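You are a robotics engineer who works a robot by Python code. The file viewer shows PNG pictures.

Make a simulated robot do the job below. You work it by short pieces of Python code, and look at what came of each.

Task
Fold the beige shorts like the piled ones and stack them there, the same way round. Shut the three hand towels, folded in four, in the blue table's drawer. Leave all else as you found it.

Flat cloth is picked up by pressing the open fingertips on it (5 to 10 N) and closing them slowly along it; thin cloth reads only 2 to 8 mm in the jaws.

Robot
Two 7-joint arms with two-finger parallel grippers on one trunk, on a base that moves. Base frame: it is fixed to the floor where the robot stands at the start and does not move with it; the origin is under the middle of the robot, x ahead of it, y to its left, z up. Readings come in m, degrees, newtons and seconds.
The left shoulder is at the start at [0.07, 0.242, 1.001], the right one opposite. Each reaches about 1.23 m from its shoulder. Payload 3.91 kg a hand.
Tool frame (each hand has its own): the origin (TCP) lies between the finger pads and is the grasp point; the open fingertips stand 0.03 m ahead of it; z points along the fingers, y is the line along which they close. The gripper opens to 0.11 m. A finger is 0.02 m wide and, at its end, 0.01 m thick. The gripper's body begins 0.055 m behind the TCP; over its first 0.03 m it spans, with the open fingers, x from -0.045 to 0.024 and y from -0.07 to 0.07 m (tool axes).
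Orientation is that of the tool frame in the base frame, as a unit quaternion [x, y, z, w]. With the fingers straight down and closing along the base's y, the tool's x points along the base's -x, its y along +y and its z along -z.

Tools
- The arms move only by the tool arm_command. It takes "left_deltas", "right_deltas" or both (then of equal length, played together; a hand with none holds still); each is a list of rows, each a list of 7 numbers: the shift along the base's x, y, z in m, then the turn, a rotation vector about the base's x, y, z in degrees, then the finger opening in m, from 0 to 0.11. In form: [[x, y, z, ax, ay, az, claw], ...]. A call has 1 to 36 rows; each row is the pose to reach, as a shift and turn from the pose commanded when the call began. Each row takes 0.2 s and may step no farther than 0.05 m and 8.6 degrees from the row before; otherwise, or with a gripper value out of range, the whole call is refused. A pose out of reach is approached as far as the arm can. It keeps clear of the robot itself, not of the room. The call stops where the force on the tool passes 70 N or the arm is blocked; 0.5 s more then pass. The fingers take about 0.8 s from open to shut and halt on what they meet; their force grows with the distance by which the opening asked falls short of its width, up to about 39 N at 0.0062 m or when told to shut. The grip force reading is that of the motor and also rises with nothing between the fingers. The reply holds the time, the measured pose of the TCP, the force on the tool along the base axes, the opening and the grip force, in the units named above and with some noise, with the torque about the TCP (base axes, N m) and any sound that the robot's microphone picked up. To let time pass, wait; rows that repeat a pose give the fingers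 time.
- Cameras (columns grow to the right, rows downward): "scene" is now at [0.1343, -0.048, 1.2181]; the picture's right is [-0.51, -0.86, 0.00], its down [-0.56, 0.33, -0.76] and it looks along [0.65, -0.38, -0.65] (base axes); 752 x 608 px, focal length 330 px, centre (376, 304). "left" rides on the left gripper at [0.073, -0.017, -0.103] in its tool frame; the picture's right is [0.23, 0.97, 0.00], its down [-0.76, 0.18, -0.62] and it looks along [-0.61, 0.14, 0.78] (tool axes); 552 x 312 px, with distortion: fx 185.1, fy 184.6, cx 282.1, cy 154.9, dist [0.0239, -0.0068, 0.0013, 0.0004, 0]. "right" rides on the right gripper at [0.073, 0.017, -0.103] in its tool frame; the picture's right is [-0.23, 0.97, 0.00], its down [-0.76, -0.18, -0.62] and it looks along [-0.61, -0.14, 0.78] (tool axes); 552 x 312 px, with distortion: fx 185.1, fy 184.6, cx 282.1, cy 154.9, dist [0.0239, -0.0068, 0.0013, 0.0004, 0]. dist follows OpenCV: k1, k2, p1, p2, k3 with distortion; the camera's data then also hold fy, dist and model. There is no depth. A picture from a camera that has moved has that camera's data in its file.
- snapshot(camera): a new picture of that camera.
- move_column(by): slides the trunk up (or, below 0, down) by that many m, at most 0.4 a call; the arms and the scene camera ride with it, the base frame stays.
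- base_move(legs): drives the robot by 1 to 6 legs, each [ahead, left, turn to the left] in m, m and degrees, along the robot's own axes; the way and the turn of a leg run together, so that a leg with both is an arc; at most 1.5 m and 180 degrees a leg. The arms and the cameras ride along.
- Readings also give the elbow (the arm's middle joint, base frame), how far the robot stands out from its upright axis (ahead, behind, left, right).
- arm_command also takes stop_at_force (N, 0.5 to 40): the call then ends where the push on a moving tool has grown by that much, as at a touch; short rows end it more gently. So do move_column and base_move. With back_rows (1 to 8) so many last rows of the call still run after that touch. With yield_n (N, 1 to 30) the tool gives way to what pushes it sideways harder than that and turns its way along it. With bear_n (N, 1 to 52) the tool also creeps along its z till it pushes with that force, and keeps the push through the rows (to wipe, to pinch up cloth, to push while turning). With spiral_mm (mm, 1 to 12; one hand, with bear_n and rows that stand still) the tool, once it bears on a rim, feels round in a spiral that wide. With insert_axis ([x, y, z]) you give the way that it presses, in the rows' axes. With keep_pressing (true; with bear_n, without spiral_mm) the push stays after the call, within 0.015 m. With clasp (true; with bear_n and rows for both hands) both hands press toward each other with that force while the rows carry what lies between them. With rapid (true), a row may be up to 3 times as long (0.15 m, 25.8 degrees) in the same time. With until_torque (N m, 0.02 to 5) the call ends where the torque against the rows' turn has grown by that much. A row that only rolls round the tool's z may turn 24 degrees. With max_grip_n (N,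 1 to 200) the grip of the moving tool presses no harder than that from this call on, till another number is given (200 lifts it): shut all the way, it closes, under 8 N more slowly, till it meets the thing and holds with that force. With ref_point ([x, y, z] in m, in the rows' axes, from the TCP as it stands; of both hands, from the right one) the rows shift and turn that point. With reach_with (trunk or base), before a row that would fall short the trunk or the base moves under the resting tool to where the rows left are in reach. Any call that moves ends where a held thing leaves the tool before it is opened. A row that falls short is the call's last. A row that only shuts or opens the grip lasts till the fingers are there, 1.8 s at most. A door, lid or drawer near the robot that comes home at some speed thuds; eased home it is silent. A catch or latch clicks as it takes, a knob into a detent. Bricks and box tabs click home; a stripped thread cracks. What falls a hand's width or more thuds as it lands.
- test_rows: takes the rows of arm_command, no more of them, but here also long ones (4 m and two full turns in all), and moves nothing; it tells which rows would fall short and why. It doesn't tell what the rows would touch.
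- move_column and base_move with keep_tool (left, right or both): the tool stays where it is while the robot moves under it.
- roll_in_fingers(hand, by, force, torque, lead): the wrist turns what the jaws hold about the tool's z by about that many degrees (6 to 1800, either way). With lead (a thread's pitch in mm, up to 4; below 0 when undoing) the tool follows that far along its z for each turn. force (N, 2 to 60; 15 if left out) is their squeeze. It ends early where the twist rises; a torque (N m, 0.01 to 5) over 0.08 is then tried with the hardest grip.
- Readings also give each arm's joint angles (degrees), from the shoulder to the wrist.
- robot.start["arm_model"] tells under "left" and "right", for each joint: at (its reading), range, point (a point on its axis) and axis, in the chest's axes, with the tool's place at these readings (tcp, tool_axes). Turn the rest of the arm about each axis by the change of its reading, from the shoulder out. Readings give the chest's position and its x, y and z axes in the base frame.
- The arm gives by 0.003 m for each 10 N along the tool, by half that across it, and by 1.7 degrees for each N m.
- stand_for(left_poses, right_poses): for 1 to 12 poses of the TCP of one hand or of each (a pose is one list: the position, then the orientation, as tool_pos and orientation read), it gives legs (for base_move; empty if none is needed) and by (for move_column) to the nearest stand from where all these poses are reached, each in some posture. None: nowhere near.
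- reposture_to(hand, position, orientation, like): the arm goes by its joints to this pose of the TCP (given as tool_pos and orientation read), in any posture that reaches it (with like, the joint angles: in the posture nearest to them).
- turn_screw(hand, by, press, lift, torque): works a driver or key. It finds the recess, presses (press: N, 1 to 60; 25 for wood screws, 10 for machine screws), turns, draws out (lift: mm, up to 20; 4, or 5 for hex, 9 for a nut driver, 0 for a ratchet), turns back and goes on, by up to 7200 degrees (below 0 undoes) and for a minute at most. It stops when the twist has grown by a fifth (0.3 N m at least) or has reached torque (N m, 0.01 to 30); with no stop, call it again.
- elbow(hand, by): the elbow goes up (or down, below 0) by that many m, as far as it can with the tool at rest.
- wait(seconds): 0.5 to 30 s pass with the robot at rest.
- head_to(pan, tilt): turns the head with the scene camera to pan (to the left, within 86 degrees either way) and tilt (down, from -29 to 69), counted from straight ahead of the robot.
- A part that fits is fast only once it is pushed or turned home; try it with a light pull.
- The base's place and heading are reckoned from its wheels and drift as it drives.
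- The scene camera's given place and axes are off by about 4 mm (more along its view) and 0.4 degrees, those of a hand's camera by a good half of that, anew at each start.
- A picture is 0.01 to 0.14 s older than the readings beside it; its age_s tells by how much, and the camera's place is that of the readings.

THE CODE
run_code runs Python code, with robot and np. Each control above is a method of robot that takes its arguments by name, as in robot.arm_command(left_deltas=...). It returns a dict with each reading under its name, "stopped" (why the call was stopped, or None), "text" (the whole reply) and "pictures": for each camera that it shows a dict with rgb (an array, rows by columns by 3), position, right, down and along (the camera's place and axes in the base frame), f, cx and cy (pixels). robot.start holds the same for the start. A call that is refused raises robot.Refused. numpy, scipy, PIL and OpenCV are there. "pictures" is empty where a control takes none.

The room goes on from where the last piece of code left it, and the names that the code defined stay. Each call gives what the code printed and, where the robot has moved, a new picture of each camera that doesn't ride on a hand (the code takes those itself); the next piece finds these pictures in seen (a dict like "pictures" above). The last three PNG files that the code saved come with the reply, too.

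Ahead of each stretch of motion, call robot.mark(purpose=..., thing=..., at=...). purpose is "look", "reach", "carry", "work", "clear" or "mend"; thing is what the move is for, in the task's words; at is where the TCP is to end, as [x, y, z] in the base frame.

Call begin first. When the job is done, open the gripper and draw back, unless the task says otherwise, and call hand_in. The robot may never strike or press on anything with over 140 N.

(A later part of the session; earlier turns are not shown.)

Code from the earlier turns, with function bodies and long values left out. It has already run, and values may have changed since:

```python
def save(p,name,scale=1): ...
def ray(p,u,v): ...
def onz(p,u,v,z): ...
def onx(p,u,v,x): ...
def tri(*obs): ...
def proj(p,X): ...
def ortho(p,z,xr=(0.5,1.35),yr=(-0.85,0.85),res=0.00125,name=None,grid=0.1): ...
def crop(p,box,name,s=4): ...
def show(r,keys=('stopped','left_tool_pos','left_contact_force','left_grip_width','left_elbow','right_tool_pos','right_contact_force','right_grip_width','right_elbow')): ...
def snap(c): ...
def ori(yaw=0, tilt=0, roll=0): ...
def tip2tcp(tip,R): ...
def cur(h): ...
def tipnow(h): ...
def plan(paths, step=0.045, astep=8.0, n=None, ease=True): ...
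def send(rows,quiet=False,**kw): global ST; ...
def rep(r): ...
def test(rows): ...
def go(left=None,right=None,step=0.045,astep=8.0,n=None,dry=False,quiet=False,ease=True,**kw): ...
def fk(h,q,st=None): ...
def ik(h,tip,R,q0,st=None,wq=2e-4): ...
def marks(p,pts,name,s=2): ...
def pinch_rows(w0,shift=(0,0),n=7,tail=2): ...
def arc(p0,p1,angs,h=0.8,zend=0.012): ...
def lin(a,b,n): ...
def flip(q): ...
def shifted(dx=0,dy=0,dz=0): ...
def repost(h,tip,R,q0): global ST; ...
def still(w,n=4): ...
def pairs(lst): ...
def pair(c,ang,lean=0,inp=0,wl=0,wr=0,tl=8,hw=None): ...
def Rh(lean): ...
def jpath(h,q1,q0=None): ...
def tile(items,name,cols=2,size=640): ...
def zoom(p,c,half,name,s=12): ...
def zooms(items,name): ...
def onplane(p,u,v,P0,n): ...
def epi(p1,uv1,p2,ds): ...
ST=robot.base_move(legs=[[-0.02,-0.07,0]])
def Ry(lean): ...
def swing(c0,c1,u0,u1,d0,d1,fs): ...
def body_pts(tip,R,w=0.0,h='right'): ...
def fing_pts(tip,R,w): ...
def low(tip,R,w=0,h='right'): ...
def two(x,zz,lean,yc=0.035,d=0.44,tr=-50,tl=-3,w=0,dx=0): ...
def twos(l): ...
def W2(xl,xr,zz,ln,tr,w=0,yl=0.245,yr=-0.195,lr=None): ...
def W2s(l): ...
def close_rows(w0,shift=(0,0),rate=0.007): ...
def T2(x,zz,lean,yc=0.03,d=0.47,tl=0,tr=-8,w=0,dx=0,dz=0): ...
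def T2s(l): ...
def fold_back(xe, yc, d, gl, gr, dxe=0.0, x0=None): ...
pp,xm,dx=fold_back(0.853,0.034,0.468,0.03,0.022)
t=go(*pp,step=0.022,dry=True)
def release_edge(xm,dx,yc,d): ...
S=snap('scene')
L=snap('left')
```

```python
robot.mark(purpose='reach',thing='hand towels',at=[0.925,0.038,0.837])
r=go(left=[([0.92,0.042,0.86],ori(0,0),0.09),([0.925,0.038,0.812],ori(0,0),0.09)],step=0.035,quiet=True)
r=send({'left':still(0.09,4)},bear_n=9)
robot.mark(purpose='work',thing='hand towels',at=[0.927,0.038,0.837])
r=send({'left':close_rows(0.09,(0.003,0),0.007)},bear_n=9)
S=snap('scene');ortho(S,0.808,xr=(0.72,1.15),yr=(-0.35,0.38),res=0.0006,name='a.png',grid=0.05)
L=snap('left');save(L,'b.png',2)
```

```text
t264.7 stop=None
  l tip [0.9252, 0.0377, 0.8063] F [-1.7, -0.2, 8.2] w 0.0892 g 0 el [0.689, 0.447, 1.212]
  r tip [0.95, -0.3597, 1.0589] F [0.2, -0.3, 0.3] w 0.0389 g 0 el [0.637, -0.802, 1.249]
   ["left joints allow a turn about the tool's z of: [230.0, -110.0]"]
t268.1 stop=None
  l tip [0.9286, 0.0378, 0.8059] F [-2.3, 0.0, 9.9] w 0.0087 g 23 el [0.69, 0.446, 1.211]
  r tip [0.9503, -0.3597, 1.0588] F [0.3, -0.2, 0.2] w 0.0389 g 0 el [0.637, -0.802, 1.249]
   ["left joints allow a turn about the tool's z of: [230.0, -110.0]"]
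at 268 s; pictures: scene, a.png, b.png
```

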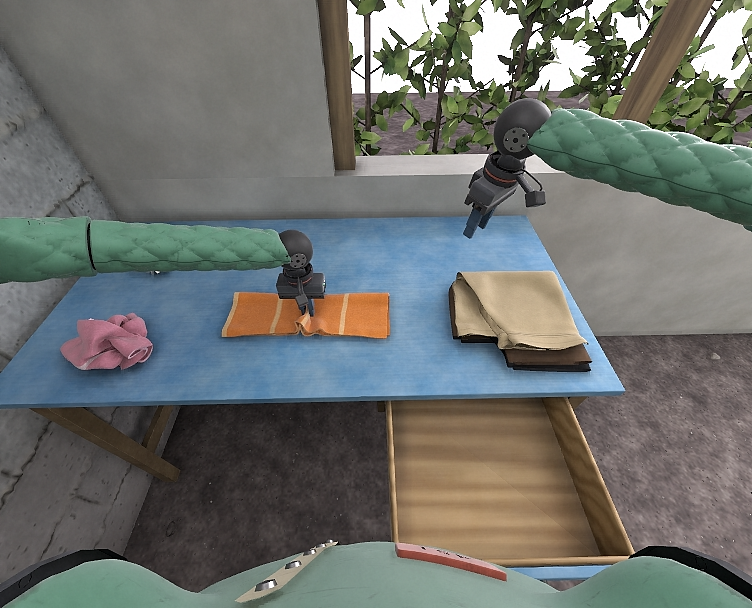

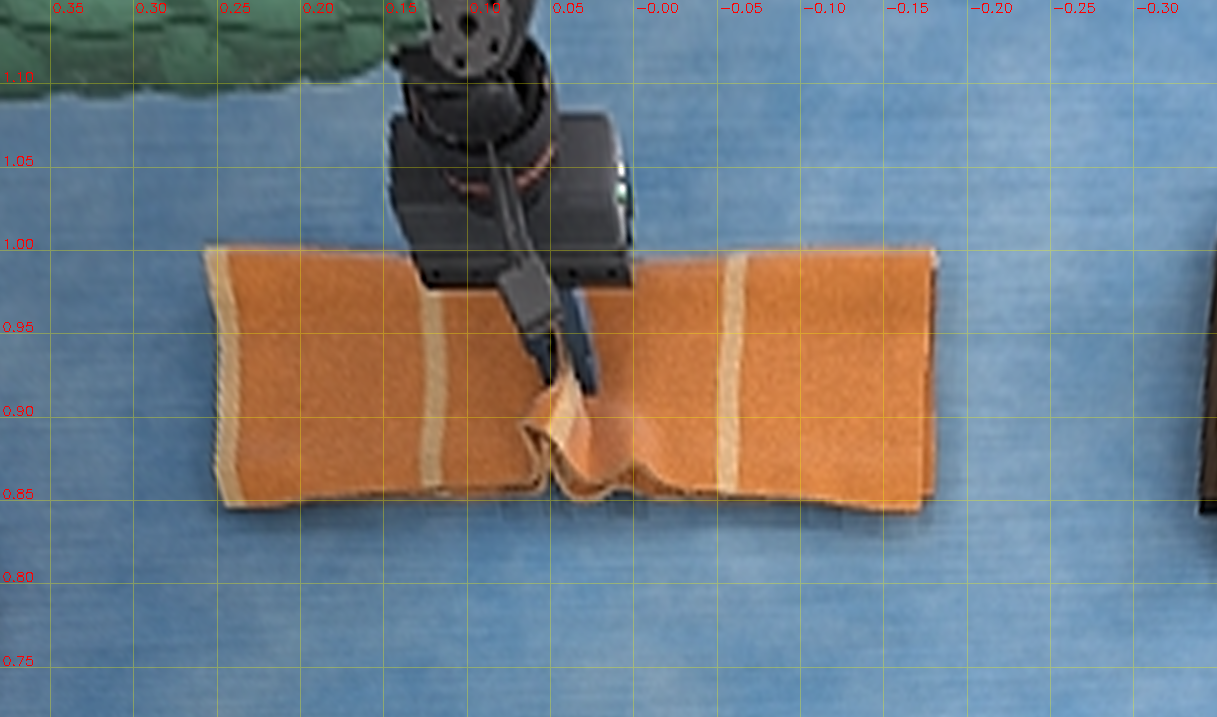

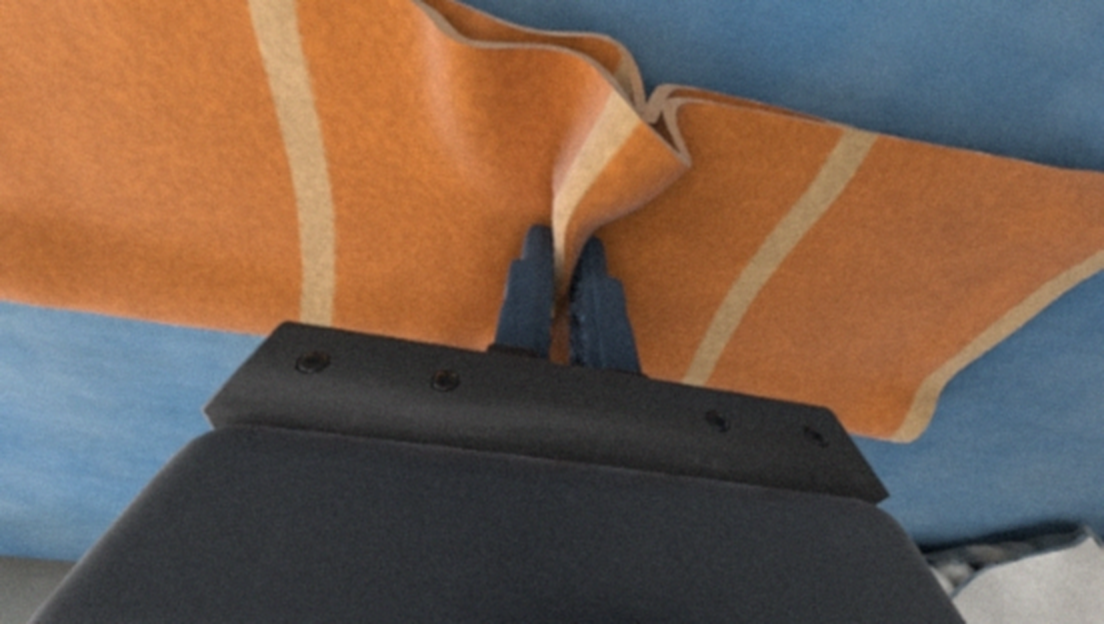

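```python
robot.mark(purpose='carry',thing='hand towels',at=[0.6,-0.3,0.98])
r=go(left=[([0.929,0.038,0.865],ori(0,0),0)],step=0.015)
S=snap('scene');L=snap('left');crop(S,(210,220,410,360),'a.png',5);save(L,'b.png',2)
```

```text
t270.0 stop=None
  l tip [0.9275, 0.0376, 0.8617] F [0.0, 0.0, -0.6] w 0.0085 g 22 el [0.685, 0.456, 1.238]
  r tip [0.9503, -0.3597, 1.0589] F [0.4, 0.0, 0.4] w 0.0389 g 0 el [0.6359, -0.803, 1.25]
   ["left joints allow a turn about the tool's z of: [230.0, -110.0]"]
at 270 s; pictures: scene, a.png, b.png
```

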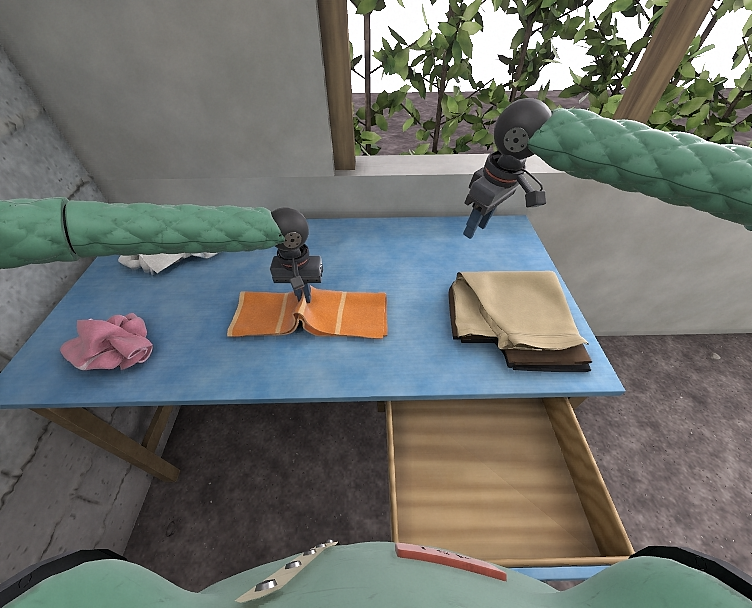

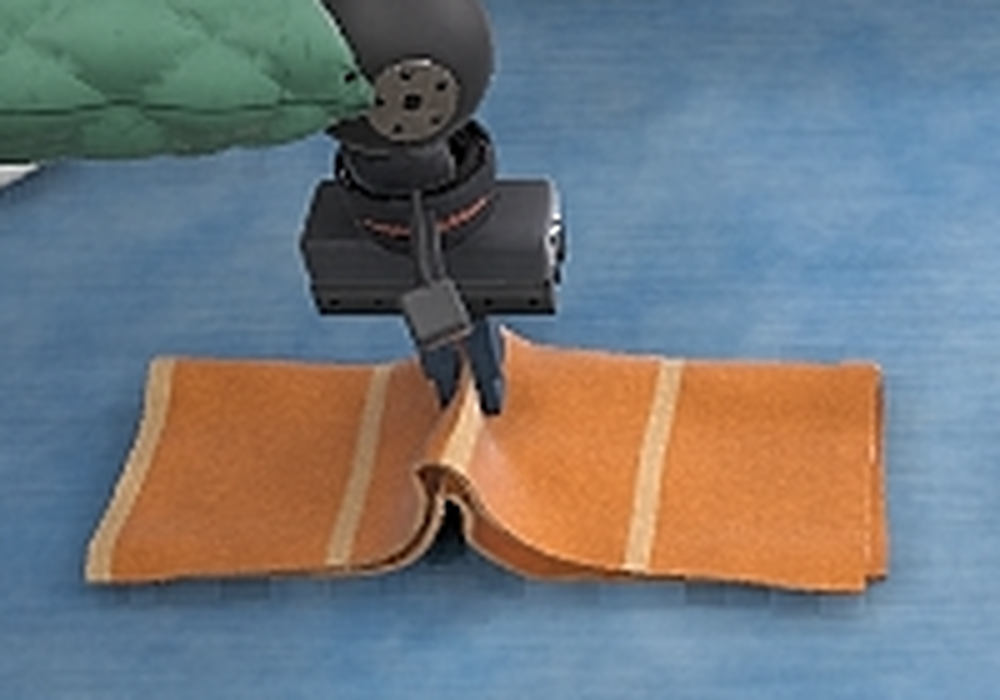

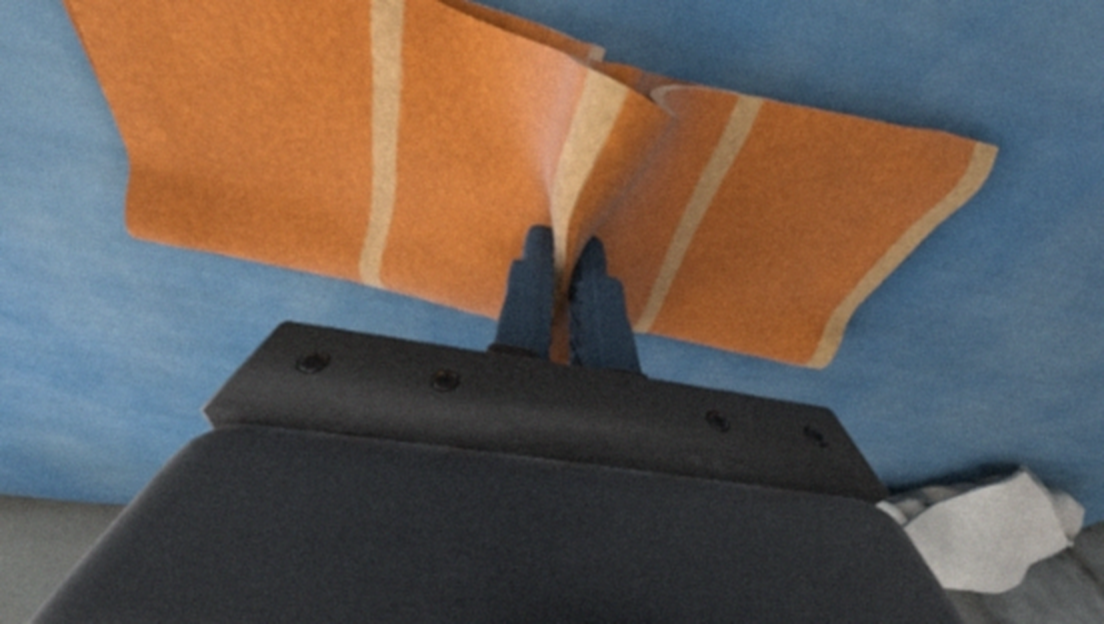

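```python
lp=[([0.928,0.038,1.0],ori(0,0),0),([0.90,0.02,1.055],ori(0,0),0),([0.74,-0.12,1.06],ori(0,0),0)]
lp2=[([0.615,-0.33,1.02],ori(1,0),0),([0.612,-0.52,0.93],ori(1,0),0),([0.612,-0.275,0.71],ori(1,0,-12),0)]
go(lp+lp2,step=0.035,dry=True)
r=go(lp,step=0.03)
S=snap('scene');L=snap('left');R=snap('right');crop(S,(270,170,470,410),'a.png',4);save(L,'b.png',2);save(R,'c.png',2)
```

```text
35 rows
TEST every row is in reach
t273.4 stop=None
  l tip [0.7403, -0.1197, 1.0597] F [0.1, 0.1, -0.7] w 0.0086 g 23 el [0.74, 0.38, 1.339]
  r tip [0.9504, -0.3595, 1.0591] F [0.1, -0.2, 0.8] w 0.0389 g 0 el [0.637, -0.802, 1.25]
   ["left joints allow a turn about the tool's z of: [260.0, -80.0]"]
at 273 s; pictures: scene, a.png, b.png, c.png
```

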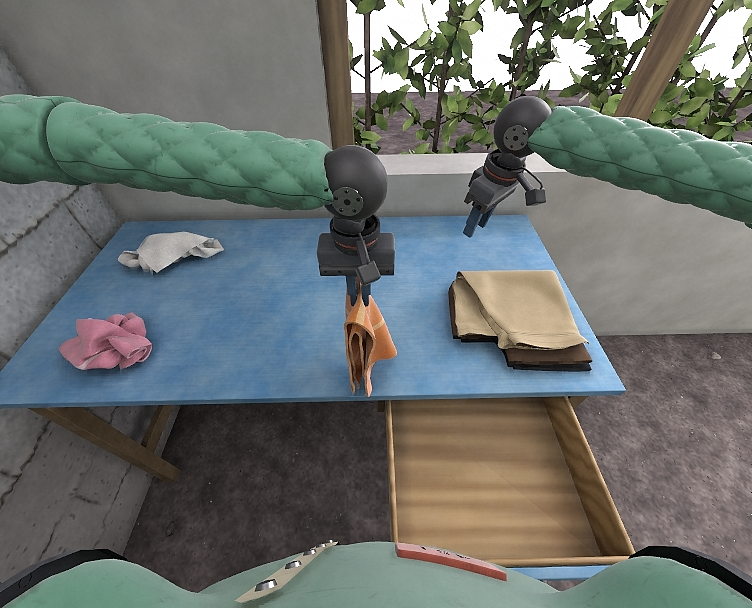

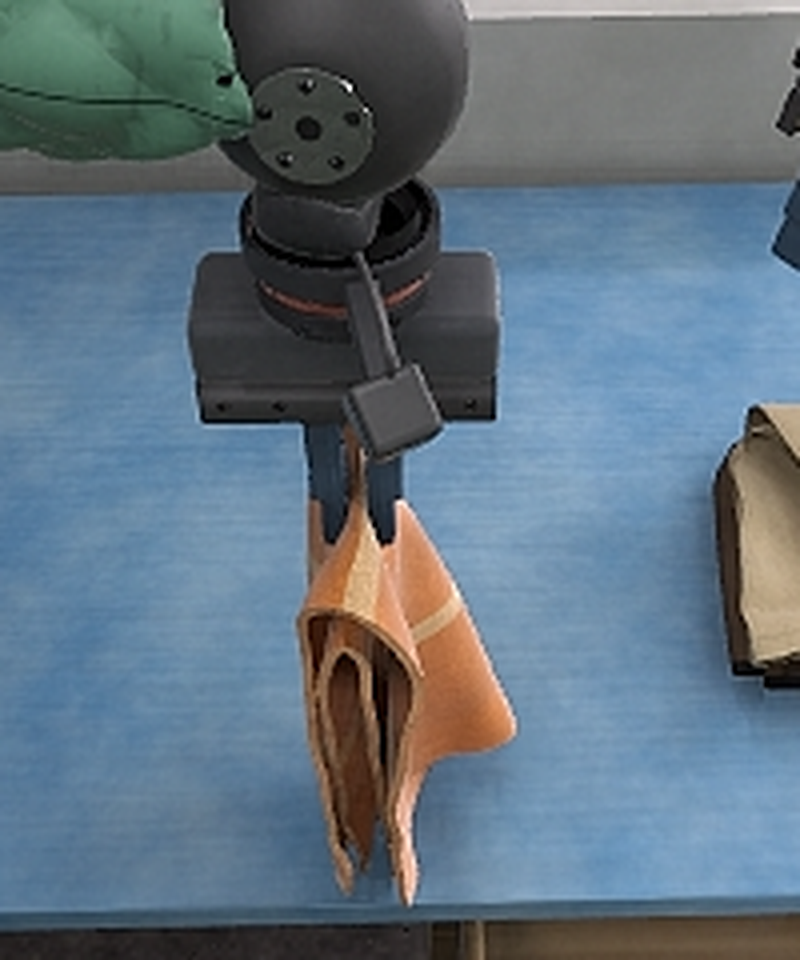

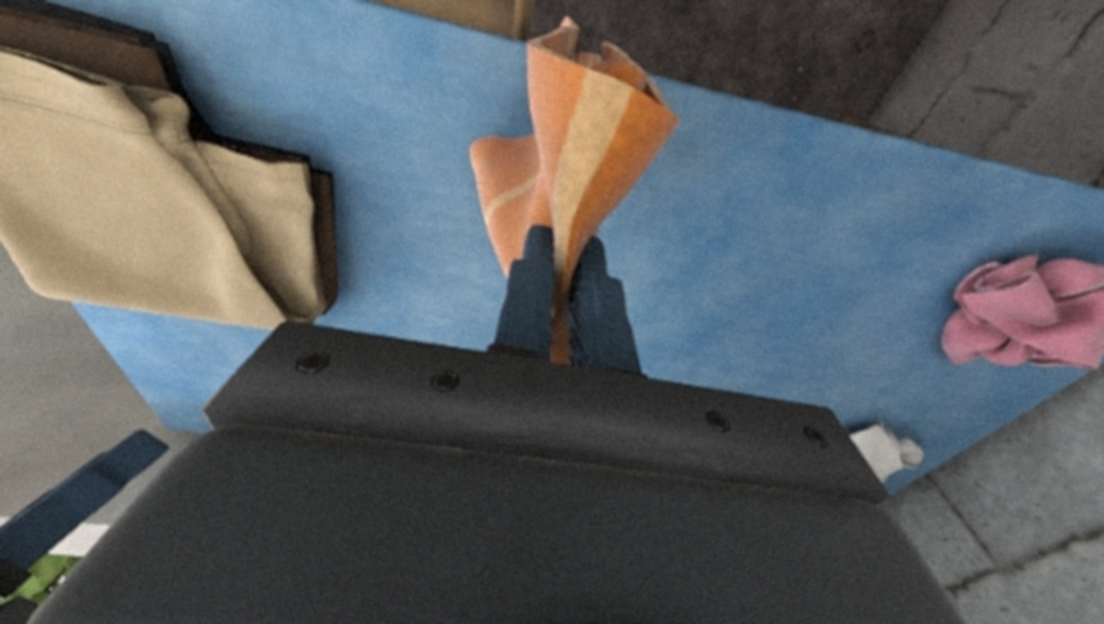

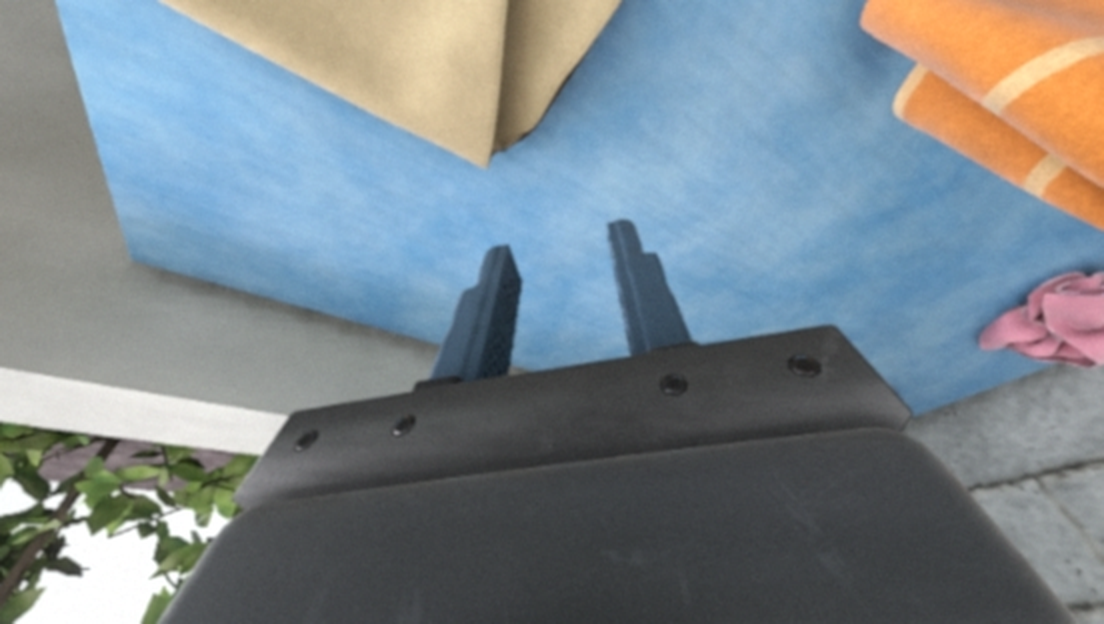

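```python
r=go(left=[([0.63,-0.27,1.04],ori(0,0),0),([0.60,-0.50,0.96],ori(1,0),0)],step=0.035)
S=snap('scene');L=snap('left');crop(S,(360,300,680,600),'a.png',4);save(L,'b.png',2)
```

```text
t279.6 stop=None
  l tip [0.6003, -0.5005, 0.9601] F [0.0, 0.2, -1.0] w 0.0086 g 23 el [0.805, -0.052, 1.273]
  r tip [0.9504, -0.3596, 1.0588] F [0.2, 0.1, 0.5] w 0.0389 g 0 el [0.64, -0.799, 1.251]
   ["left joints allow a turn about the tool's z of: [290.0, -50.0]"]
at 280 s; pictures: scene, a.png, b.png
```

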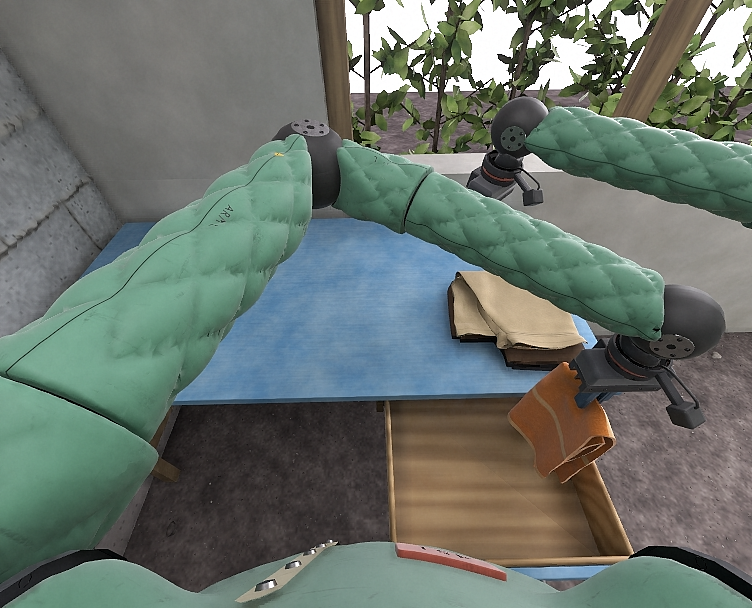

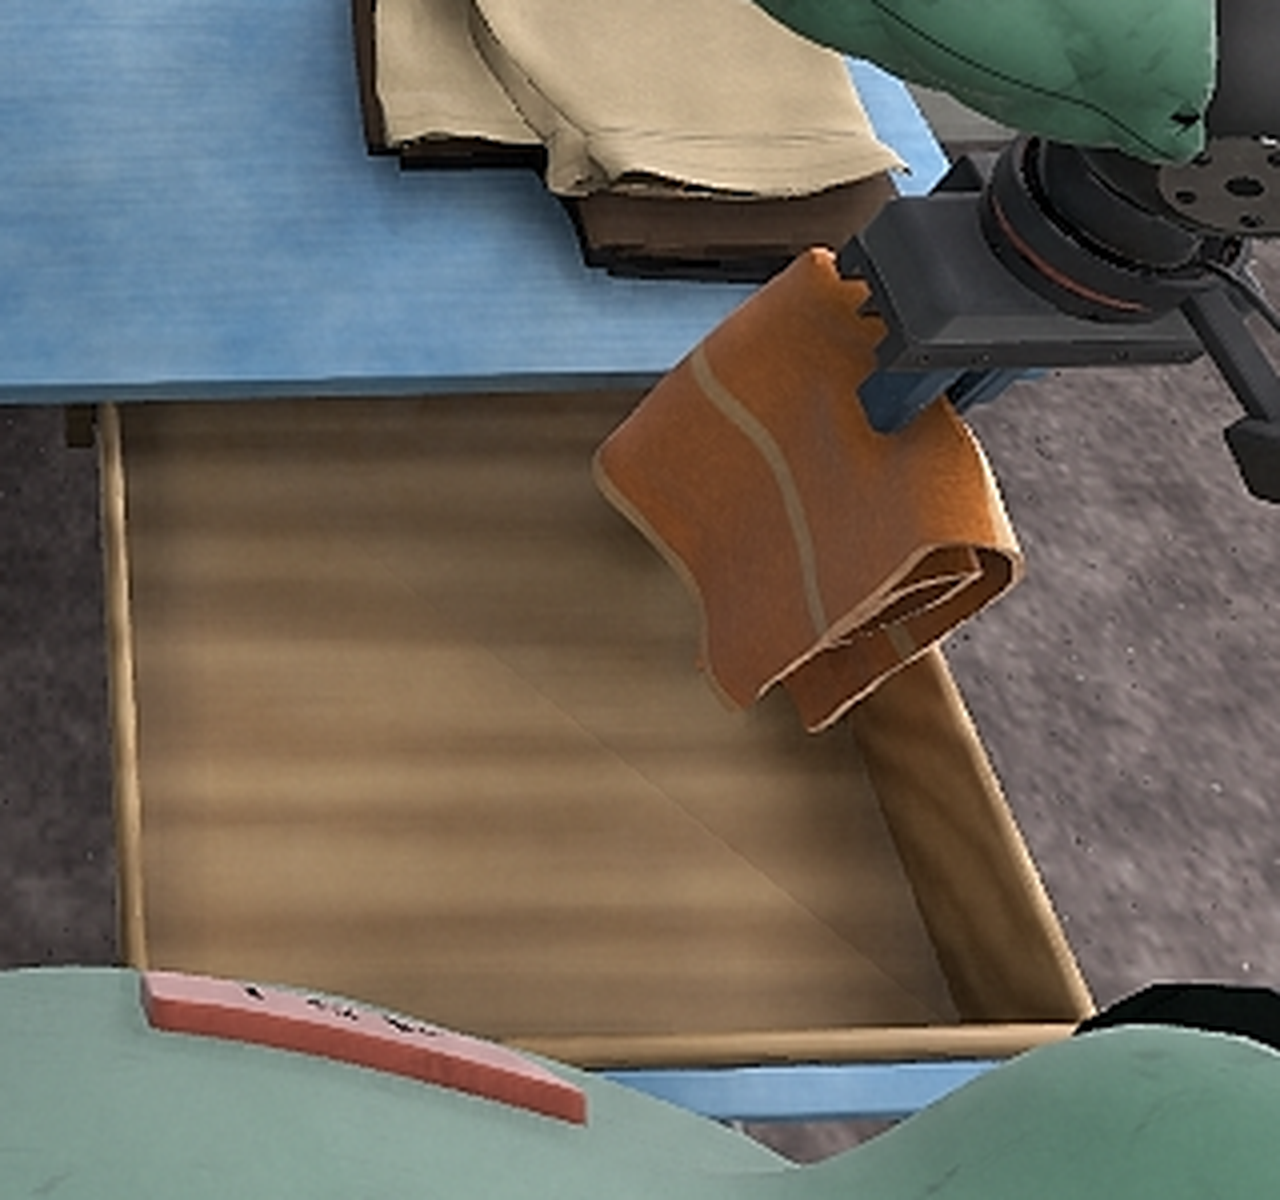

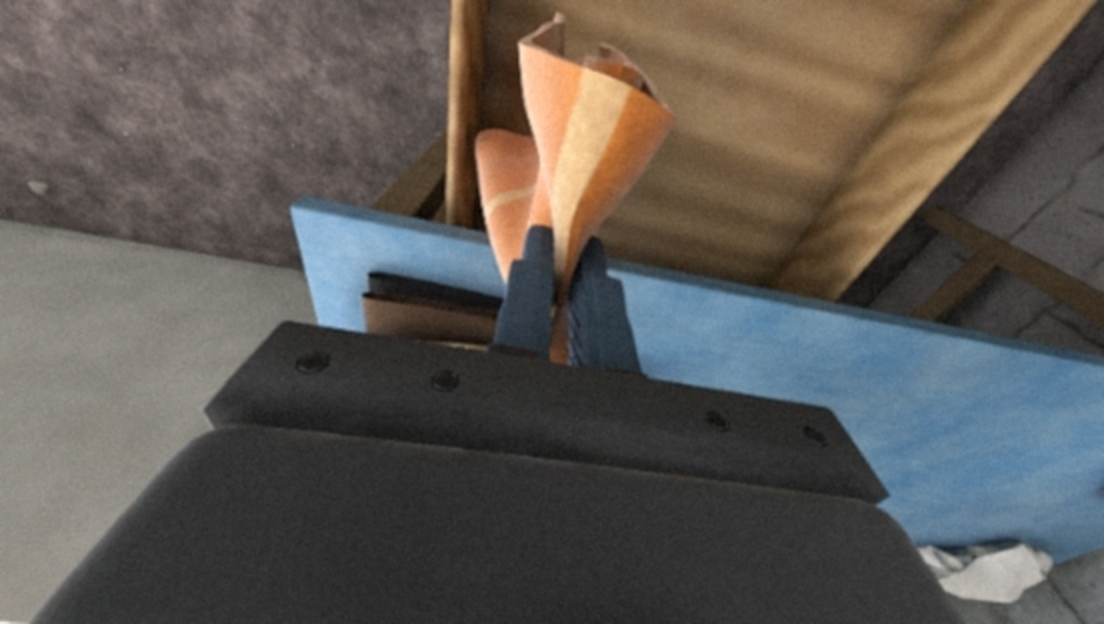

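```python
S=snap('scene'); L=snap('left'); R=snap('right')
save(S,'s.png',1.5); save(L,'l.png',2); save(R,'r.png',2)
print(tipnow('left'), tipnow('right'))
print({k:v for k,v in ST.items() if k not in('pictures','text')})
import inspect
```

```text
[ 0.60031999 -0.50049904  0.96010024] [ 0.95041324 -0.35957511  1.05883981]
{'stopped': None, 'time': 279.6, 'left_tool_pos': [0.6002, -0.5005, 0.9901], 'left_orientation': [-0.008, 1.0, 0.0, 0.002], 'left_contact_force': [0.0, 0.2, -1.0], 'left_ft_torque': [-0.06, -0.01, -0.04], 'left_grip_width': 0.0086, 'left_finger_force': 22.9, 'left_joint angles': [89.9, -12.0, -100.3, 108.4, 85.9, -80.4, 121.4], 'left_elbow': [0.805, -0.052, 1.273], 'right_tool_pos': [0.9468, -0.3632, 1.0884], 'right_orientation': [-0.38, 0.921, 0.033, 0.079], 'right_contact_force': [0.2, 0.1, 0.5], 'right_ft_torque': [-0.03, 0.04, -0.01], 'right_grip_width': 0.0389, 'right_finger_force': 0.0, 'right_joint angles': [84.7, 53.0, -82.9, 114.4, 84.9, -84.5, 16.4], 'right_elbow': [0.64, -0.799, 1.251], "left joints allow a turn about the tool's z of": [290.0, -50.0], 'trunk travel left (down, up)': [-0.726, 0.214], 'robot x, y, heading': [0.2111, -0.1499, 0.1], 'stands out': [0.78, 0.27, 0.32, 0.74], 'chest position': [0.2264, -0.1546, 1.2791], 'chest axes': [[1.0, 0.0031, -0.0094], [-0.0031, 1.0, 0.0046], [0.0095, -0.0046, 0.9999]], 'head pan, tilt': [0.1, 48.0]}
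at 283 s; pictures: s.png, l.png, r.png
```

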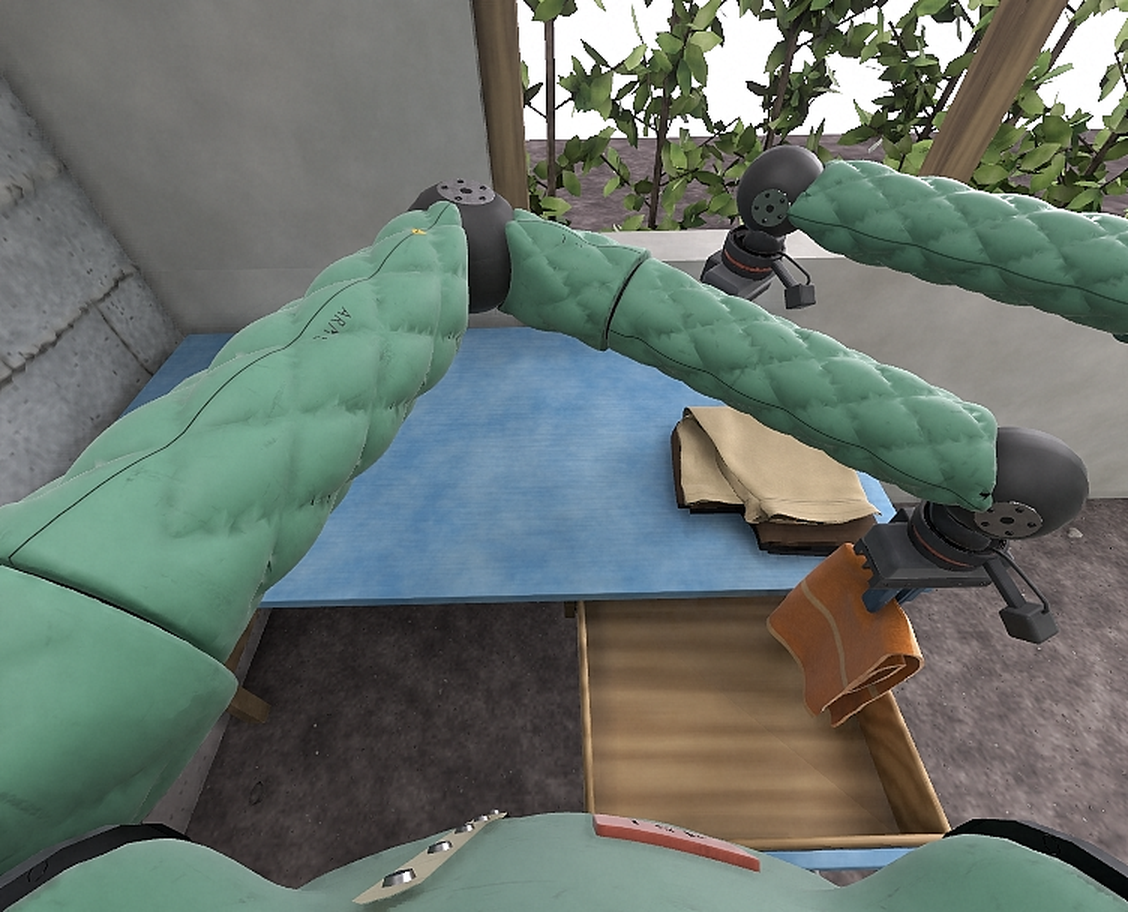

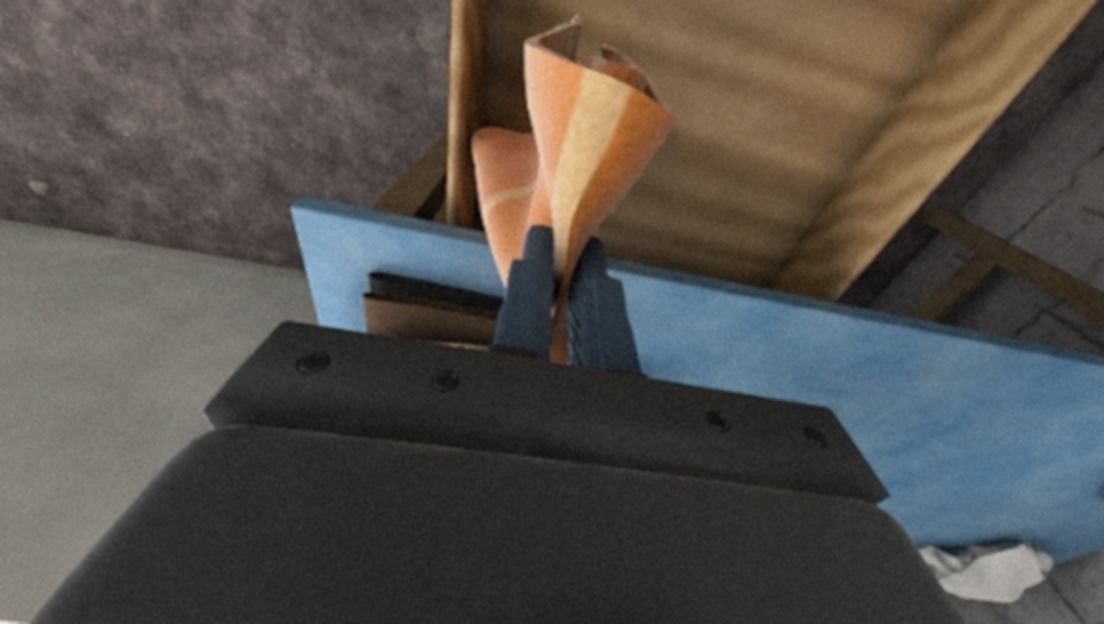

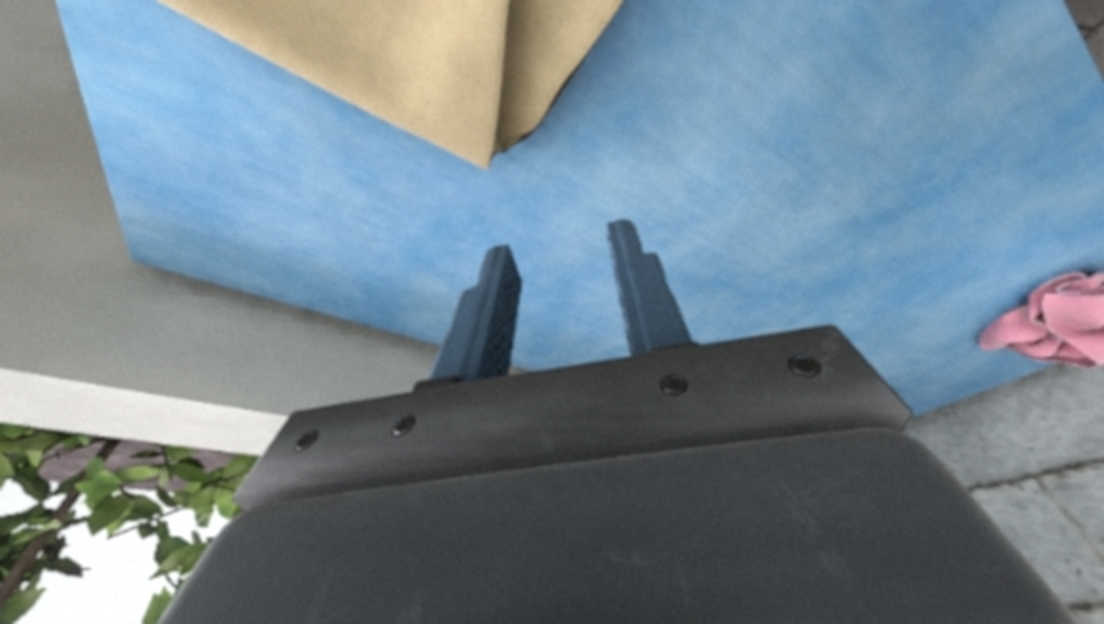

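```python
print(S['position'])
def ony(p,u,v,y):
    r=ray(p,u,v); 
    o,d=(r if isinstance(r,tuple) else (np.array(p['position']),r))
    return o+d*(y-o[1])/d[1]
for z in (0.755,0.68):
    print(z,[onz(S,u/1.5,v/1.5,z).round(3) for u,v in [(578,610),(585,610),(586,800),(594,800),(949,833),(941,833),(897,833),(860,725)]])
for y in (-0.185,-0.19,-0.18):
    print(y,[ony(L,u/2,v/2,y).round(3) for u,v in [(995,0),(880,135),(765,285),(1090,5),(835,296)]])
zooms([(S,(540,440),110),(L,(300,60),80),(L,(440,80),100)],'z.png')
```

```text
[ 0.3578 -0.1555  1.4855]
0.755 [array([ 0.685, -0.172,  0.755]), array([ 0.685, -0.183,  0.755]), array([ 0.442, -0.178,  0.755]), array([ 0.442, -0.188,  0.755]), array([ 0.412, -0.604,  0.755]), array([ 0.412, -0.595,  0.755]), array([ 0.412, -0.543,  0.755]), array([ 0.526, -0.544,  0.755])]
0.68 [array([ 0.719, -0.174,  0.68 ]), array([ 0.719, -0.186,  0.68 ]), array([ 0.451, -0.181,  0.68 ]), array([ 0.451, -0.192,  0.68 ]), array([ 0.418, -0.65 ,  0.68 ]), array([ 0.418, -0.64 ,  0.68 ]), array([ 0.417, -0.583,  0.68 ]), array([ 0.544, -0.584,  0.68 ])]
-0.185 [array([ 0.438, -0.185,  0.699]), array([ 0.547, -0.185,  0.684]), array([ 0.743, -0.185,  0.677]), array([ 0.441, -0.185,  0.774]), array([ 0.687, -0.185,  0.775])]
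-0.19 [array([ 0.44 , -0.19 ,  0.705]), array([ 0.546, -0.19 ,  0.69 ]), array([ 0.74 , -0.19 ,  0.684]), array([ 0.442, -0.19 ,  0.779]), array([ 0.684, -0.19 ,  0.78 ])]
-0.18 [array([ 0.437, -0.18 ,  0.693]), array([ 0.547, -0.18 ,  0.678]), array([ 0.746, -0.18 ,  0.671]), array([ 0.44 , -0.18 ,  0.769]), array([ 0.689, -0.18 ,  0.771])]
at 283 s; pictures: none, as the robot has not moved
```

```python
wp=[([0.605,-0.503,0.90],ori(1,0,0),0),([0.61,-0.45,0.853],ori(1,0,-5),0),([0.61,-0.37,0.787],ori(1,0,-12),0),([0.61,-0.285,0.714],ori(1,0,-18),0)]
print([low(p,R_,0.03,'left') for p,R_,_ in wp])
t=go(left=wp,step=0.022,dry=True); print(t['text'][:200])
if 'every row' in t['text']:
    robot.mark(purpose='carry',thing='hand towels',at=[0.61,-0.28,0.743])
    go(left=wp,step=0.022)
    S=snap('scene'); L=snap('left'); save(L,'l.png',2); crop(S,(340,340,700,608),'s.png',3)
```

```text
[(np.float64(0.985), np.float64(0.9)), (np.float64(0.932), np.float64(0.851)), (np.float64(0.856), np.float64(0.782)), (np.float64(0.773), np.float64(0.706))]
16 rows
TEST every row is in reach
every row is in reach
t288.8 stop=None
  l tip [0.6098, -0.2846, 0.7139] F [0.0, 0.3, -1.1] w 0.0084 g 22 el [0.787, 0.209, 1.118]
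  r tip [0.9503, -0.3602, 1.0587] F [0.3, 0.0, 0.4] w 0.0389 g 0 el [0.638, -0.801, 1.252]
   ["left joints allow a turn about the tool's z of: [340.0, -130.0]"]
at 289 s; pictures: scene, l.png, s.png
```

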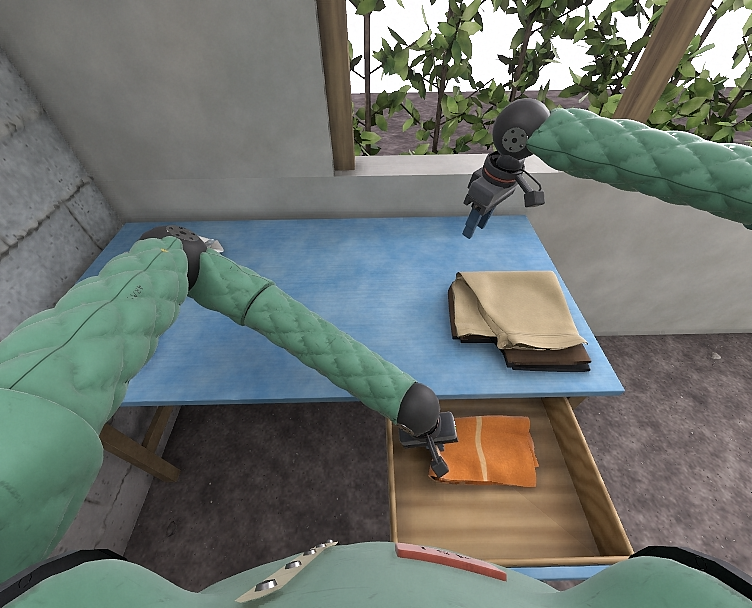

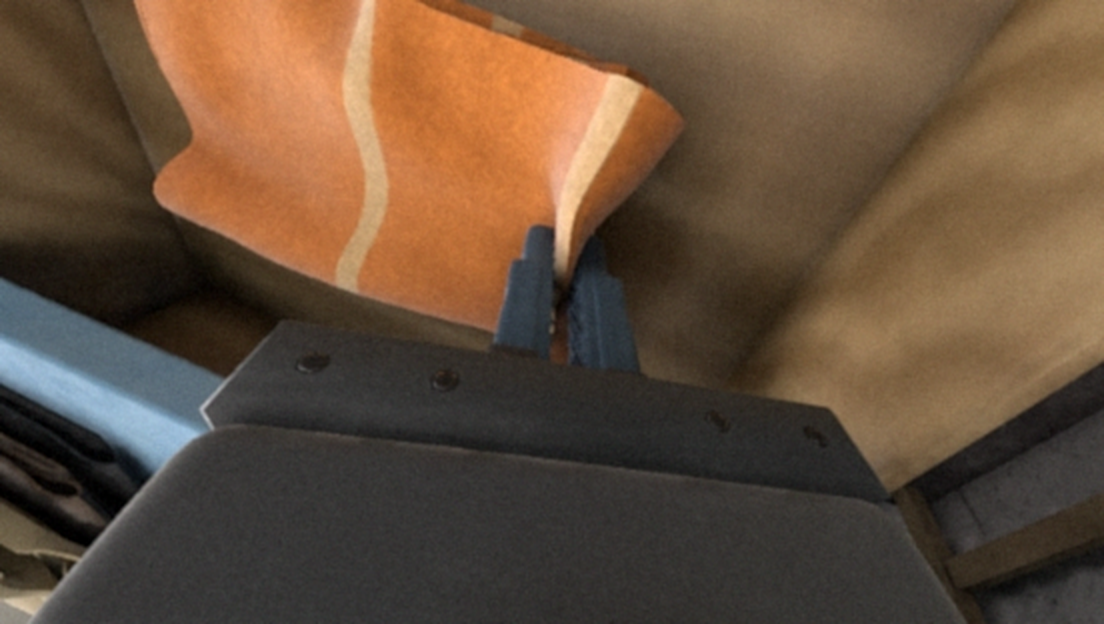

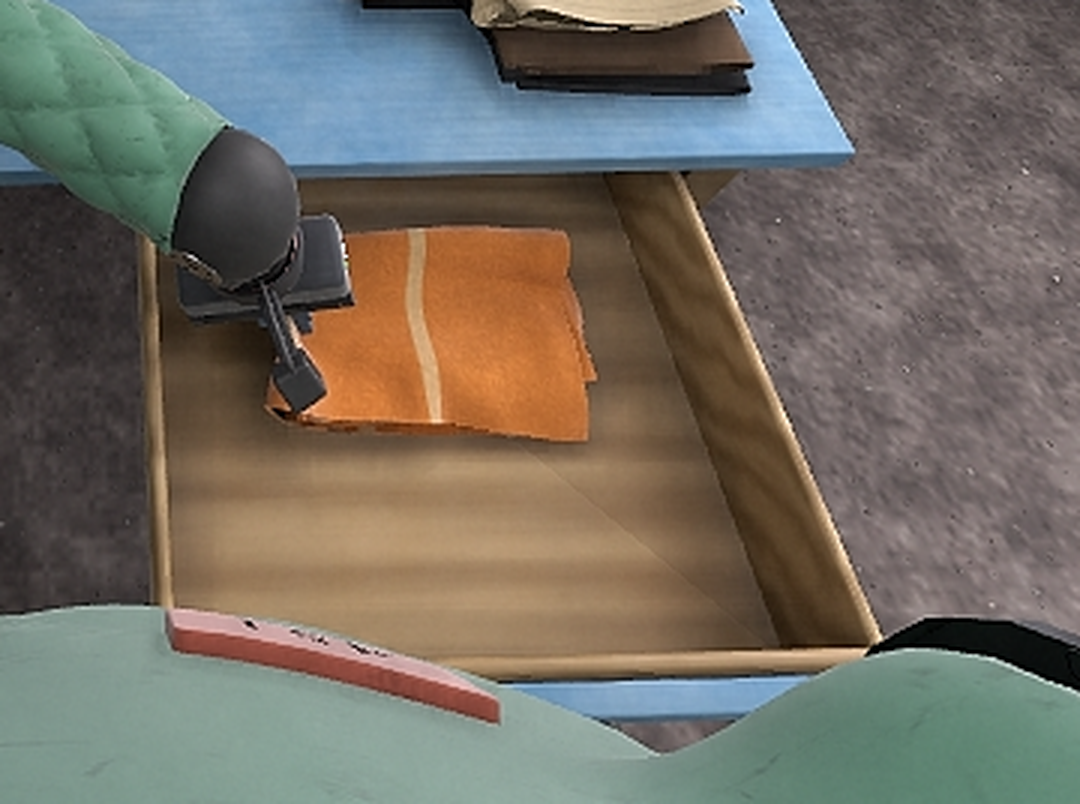

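```python
robot.mark(purpose='clear',thing='hand towels',at=[0.62,-0.24,0.93])
go(left=[([0.61,-0.283,0.714],ori(1,0,-18),0.028)],n=2,quiet=True)
wp=[([0.61,-0.268,0.738],ori(1,0,-18),0.03),([0.612,-0.25,0.80],ori(1,0,-10),0.035),([0.63,-0.18,0.92],ori(3,0,0),0.04)]
wp2=[([0.72,0.10,1.0],ori(12,0,0),0.04),([0.79,0.42,1.02],ori(25,0,0),0.04)]
t=go(left=wp+wp2,dry=True); print(t['text'][:200])
if 'every row' in t['text']:
    go(left=wp,step=0.035,quiet=True)
    S=snap('scene'); crop(S,(340,340,700,608),'s0.png',3)
    robot.mark(purpose='reach',thing='hand towels',at=[0.79,0.42,1.05])
    go(left=wp2)
    ST=robot.head_to(pan=25,tilt=45)
    S=snap('scene'); L=snap('left'); save(L,'l.png',2); save(S,'s.png',1.5)
```

```text
22 rows
TEST every row is in reach
every row is in reach
t295.6 stop=None
  l tip [0.7896, 0.4205, 1.0196] F [0.2, 0.0, -0.4] w 0.0394 g 0 el [0.329, 0.634, 1.283]
  r tip [0.9503, -0.3578, 1.0592] F [-0.1, -0.4, 0.1] w 0.0389 g 0 el [0.637, -0.802, 1.251]
   ["left joints allow a turn about the tool's z of: [220.0, -110.0]"]
at 297 s; pictures: scene, s0.png, l.png, s.png
```

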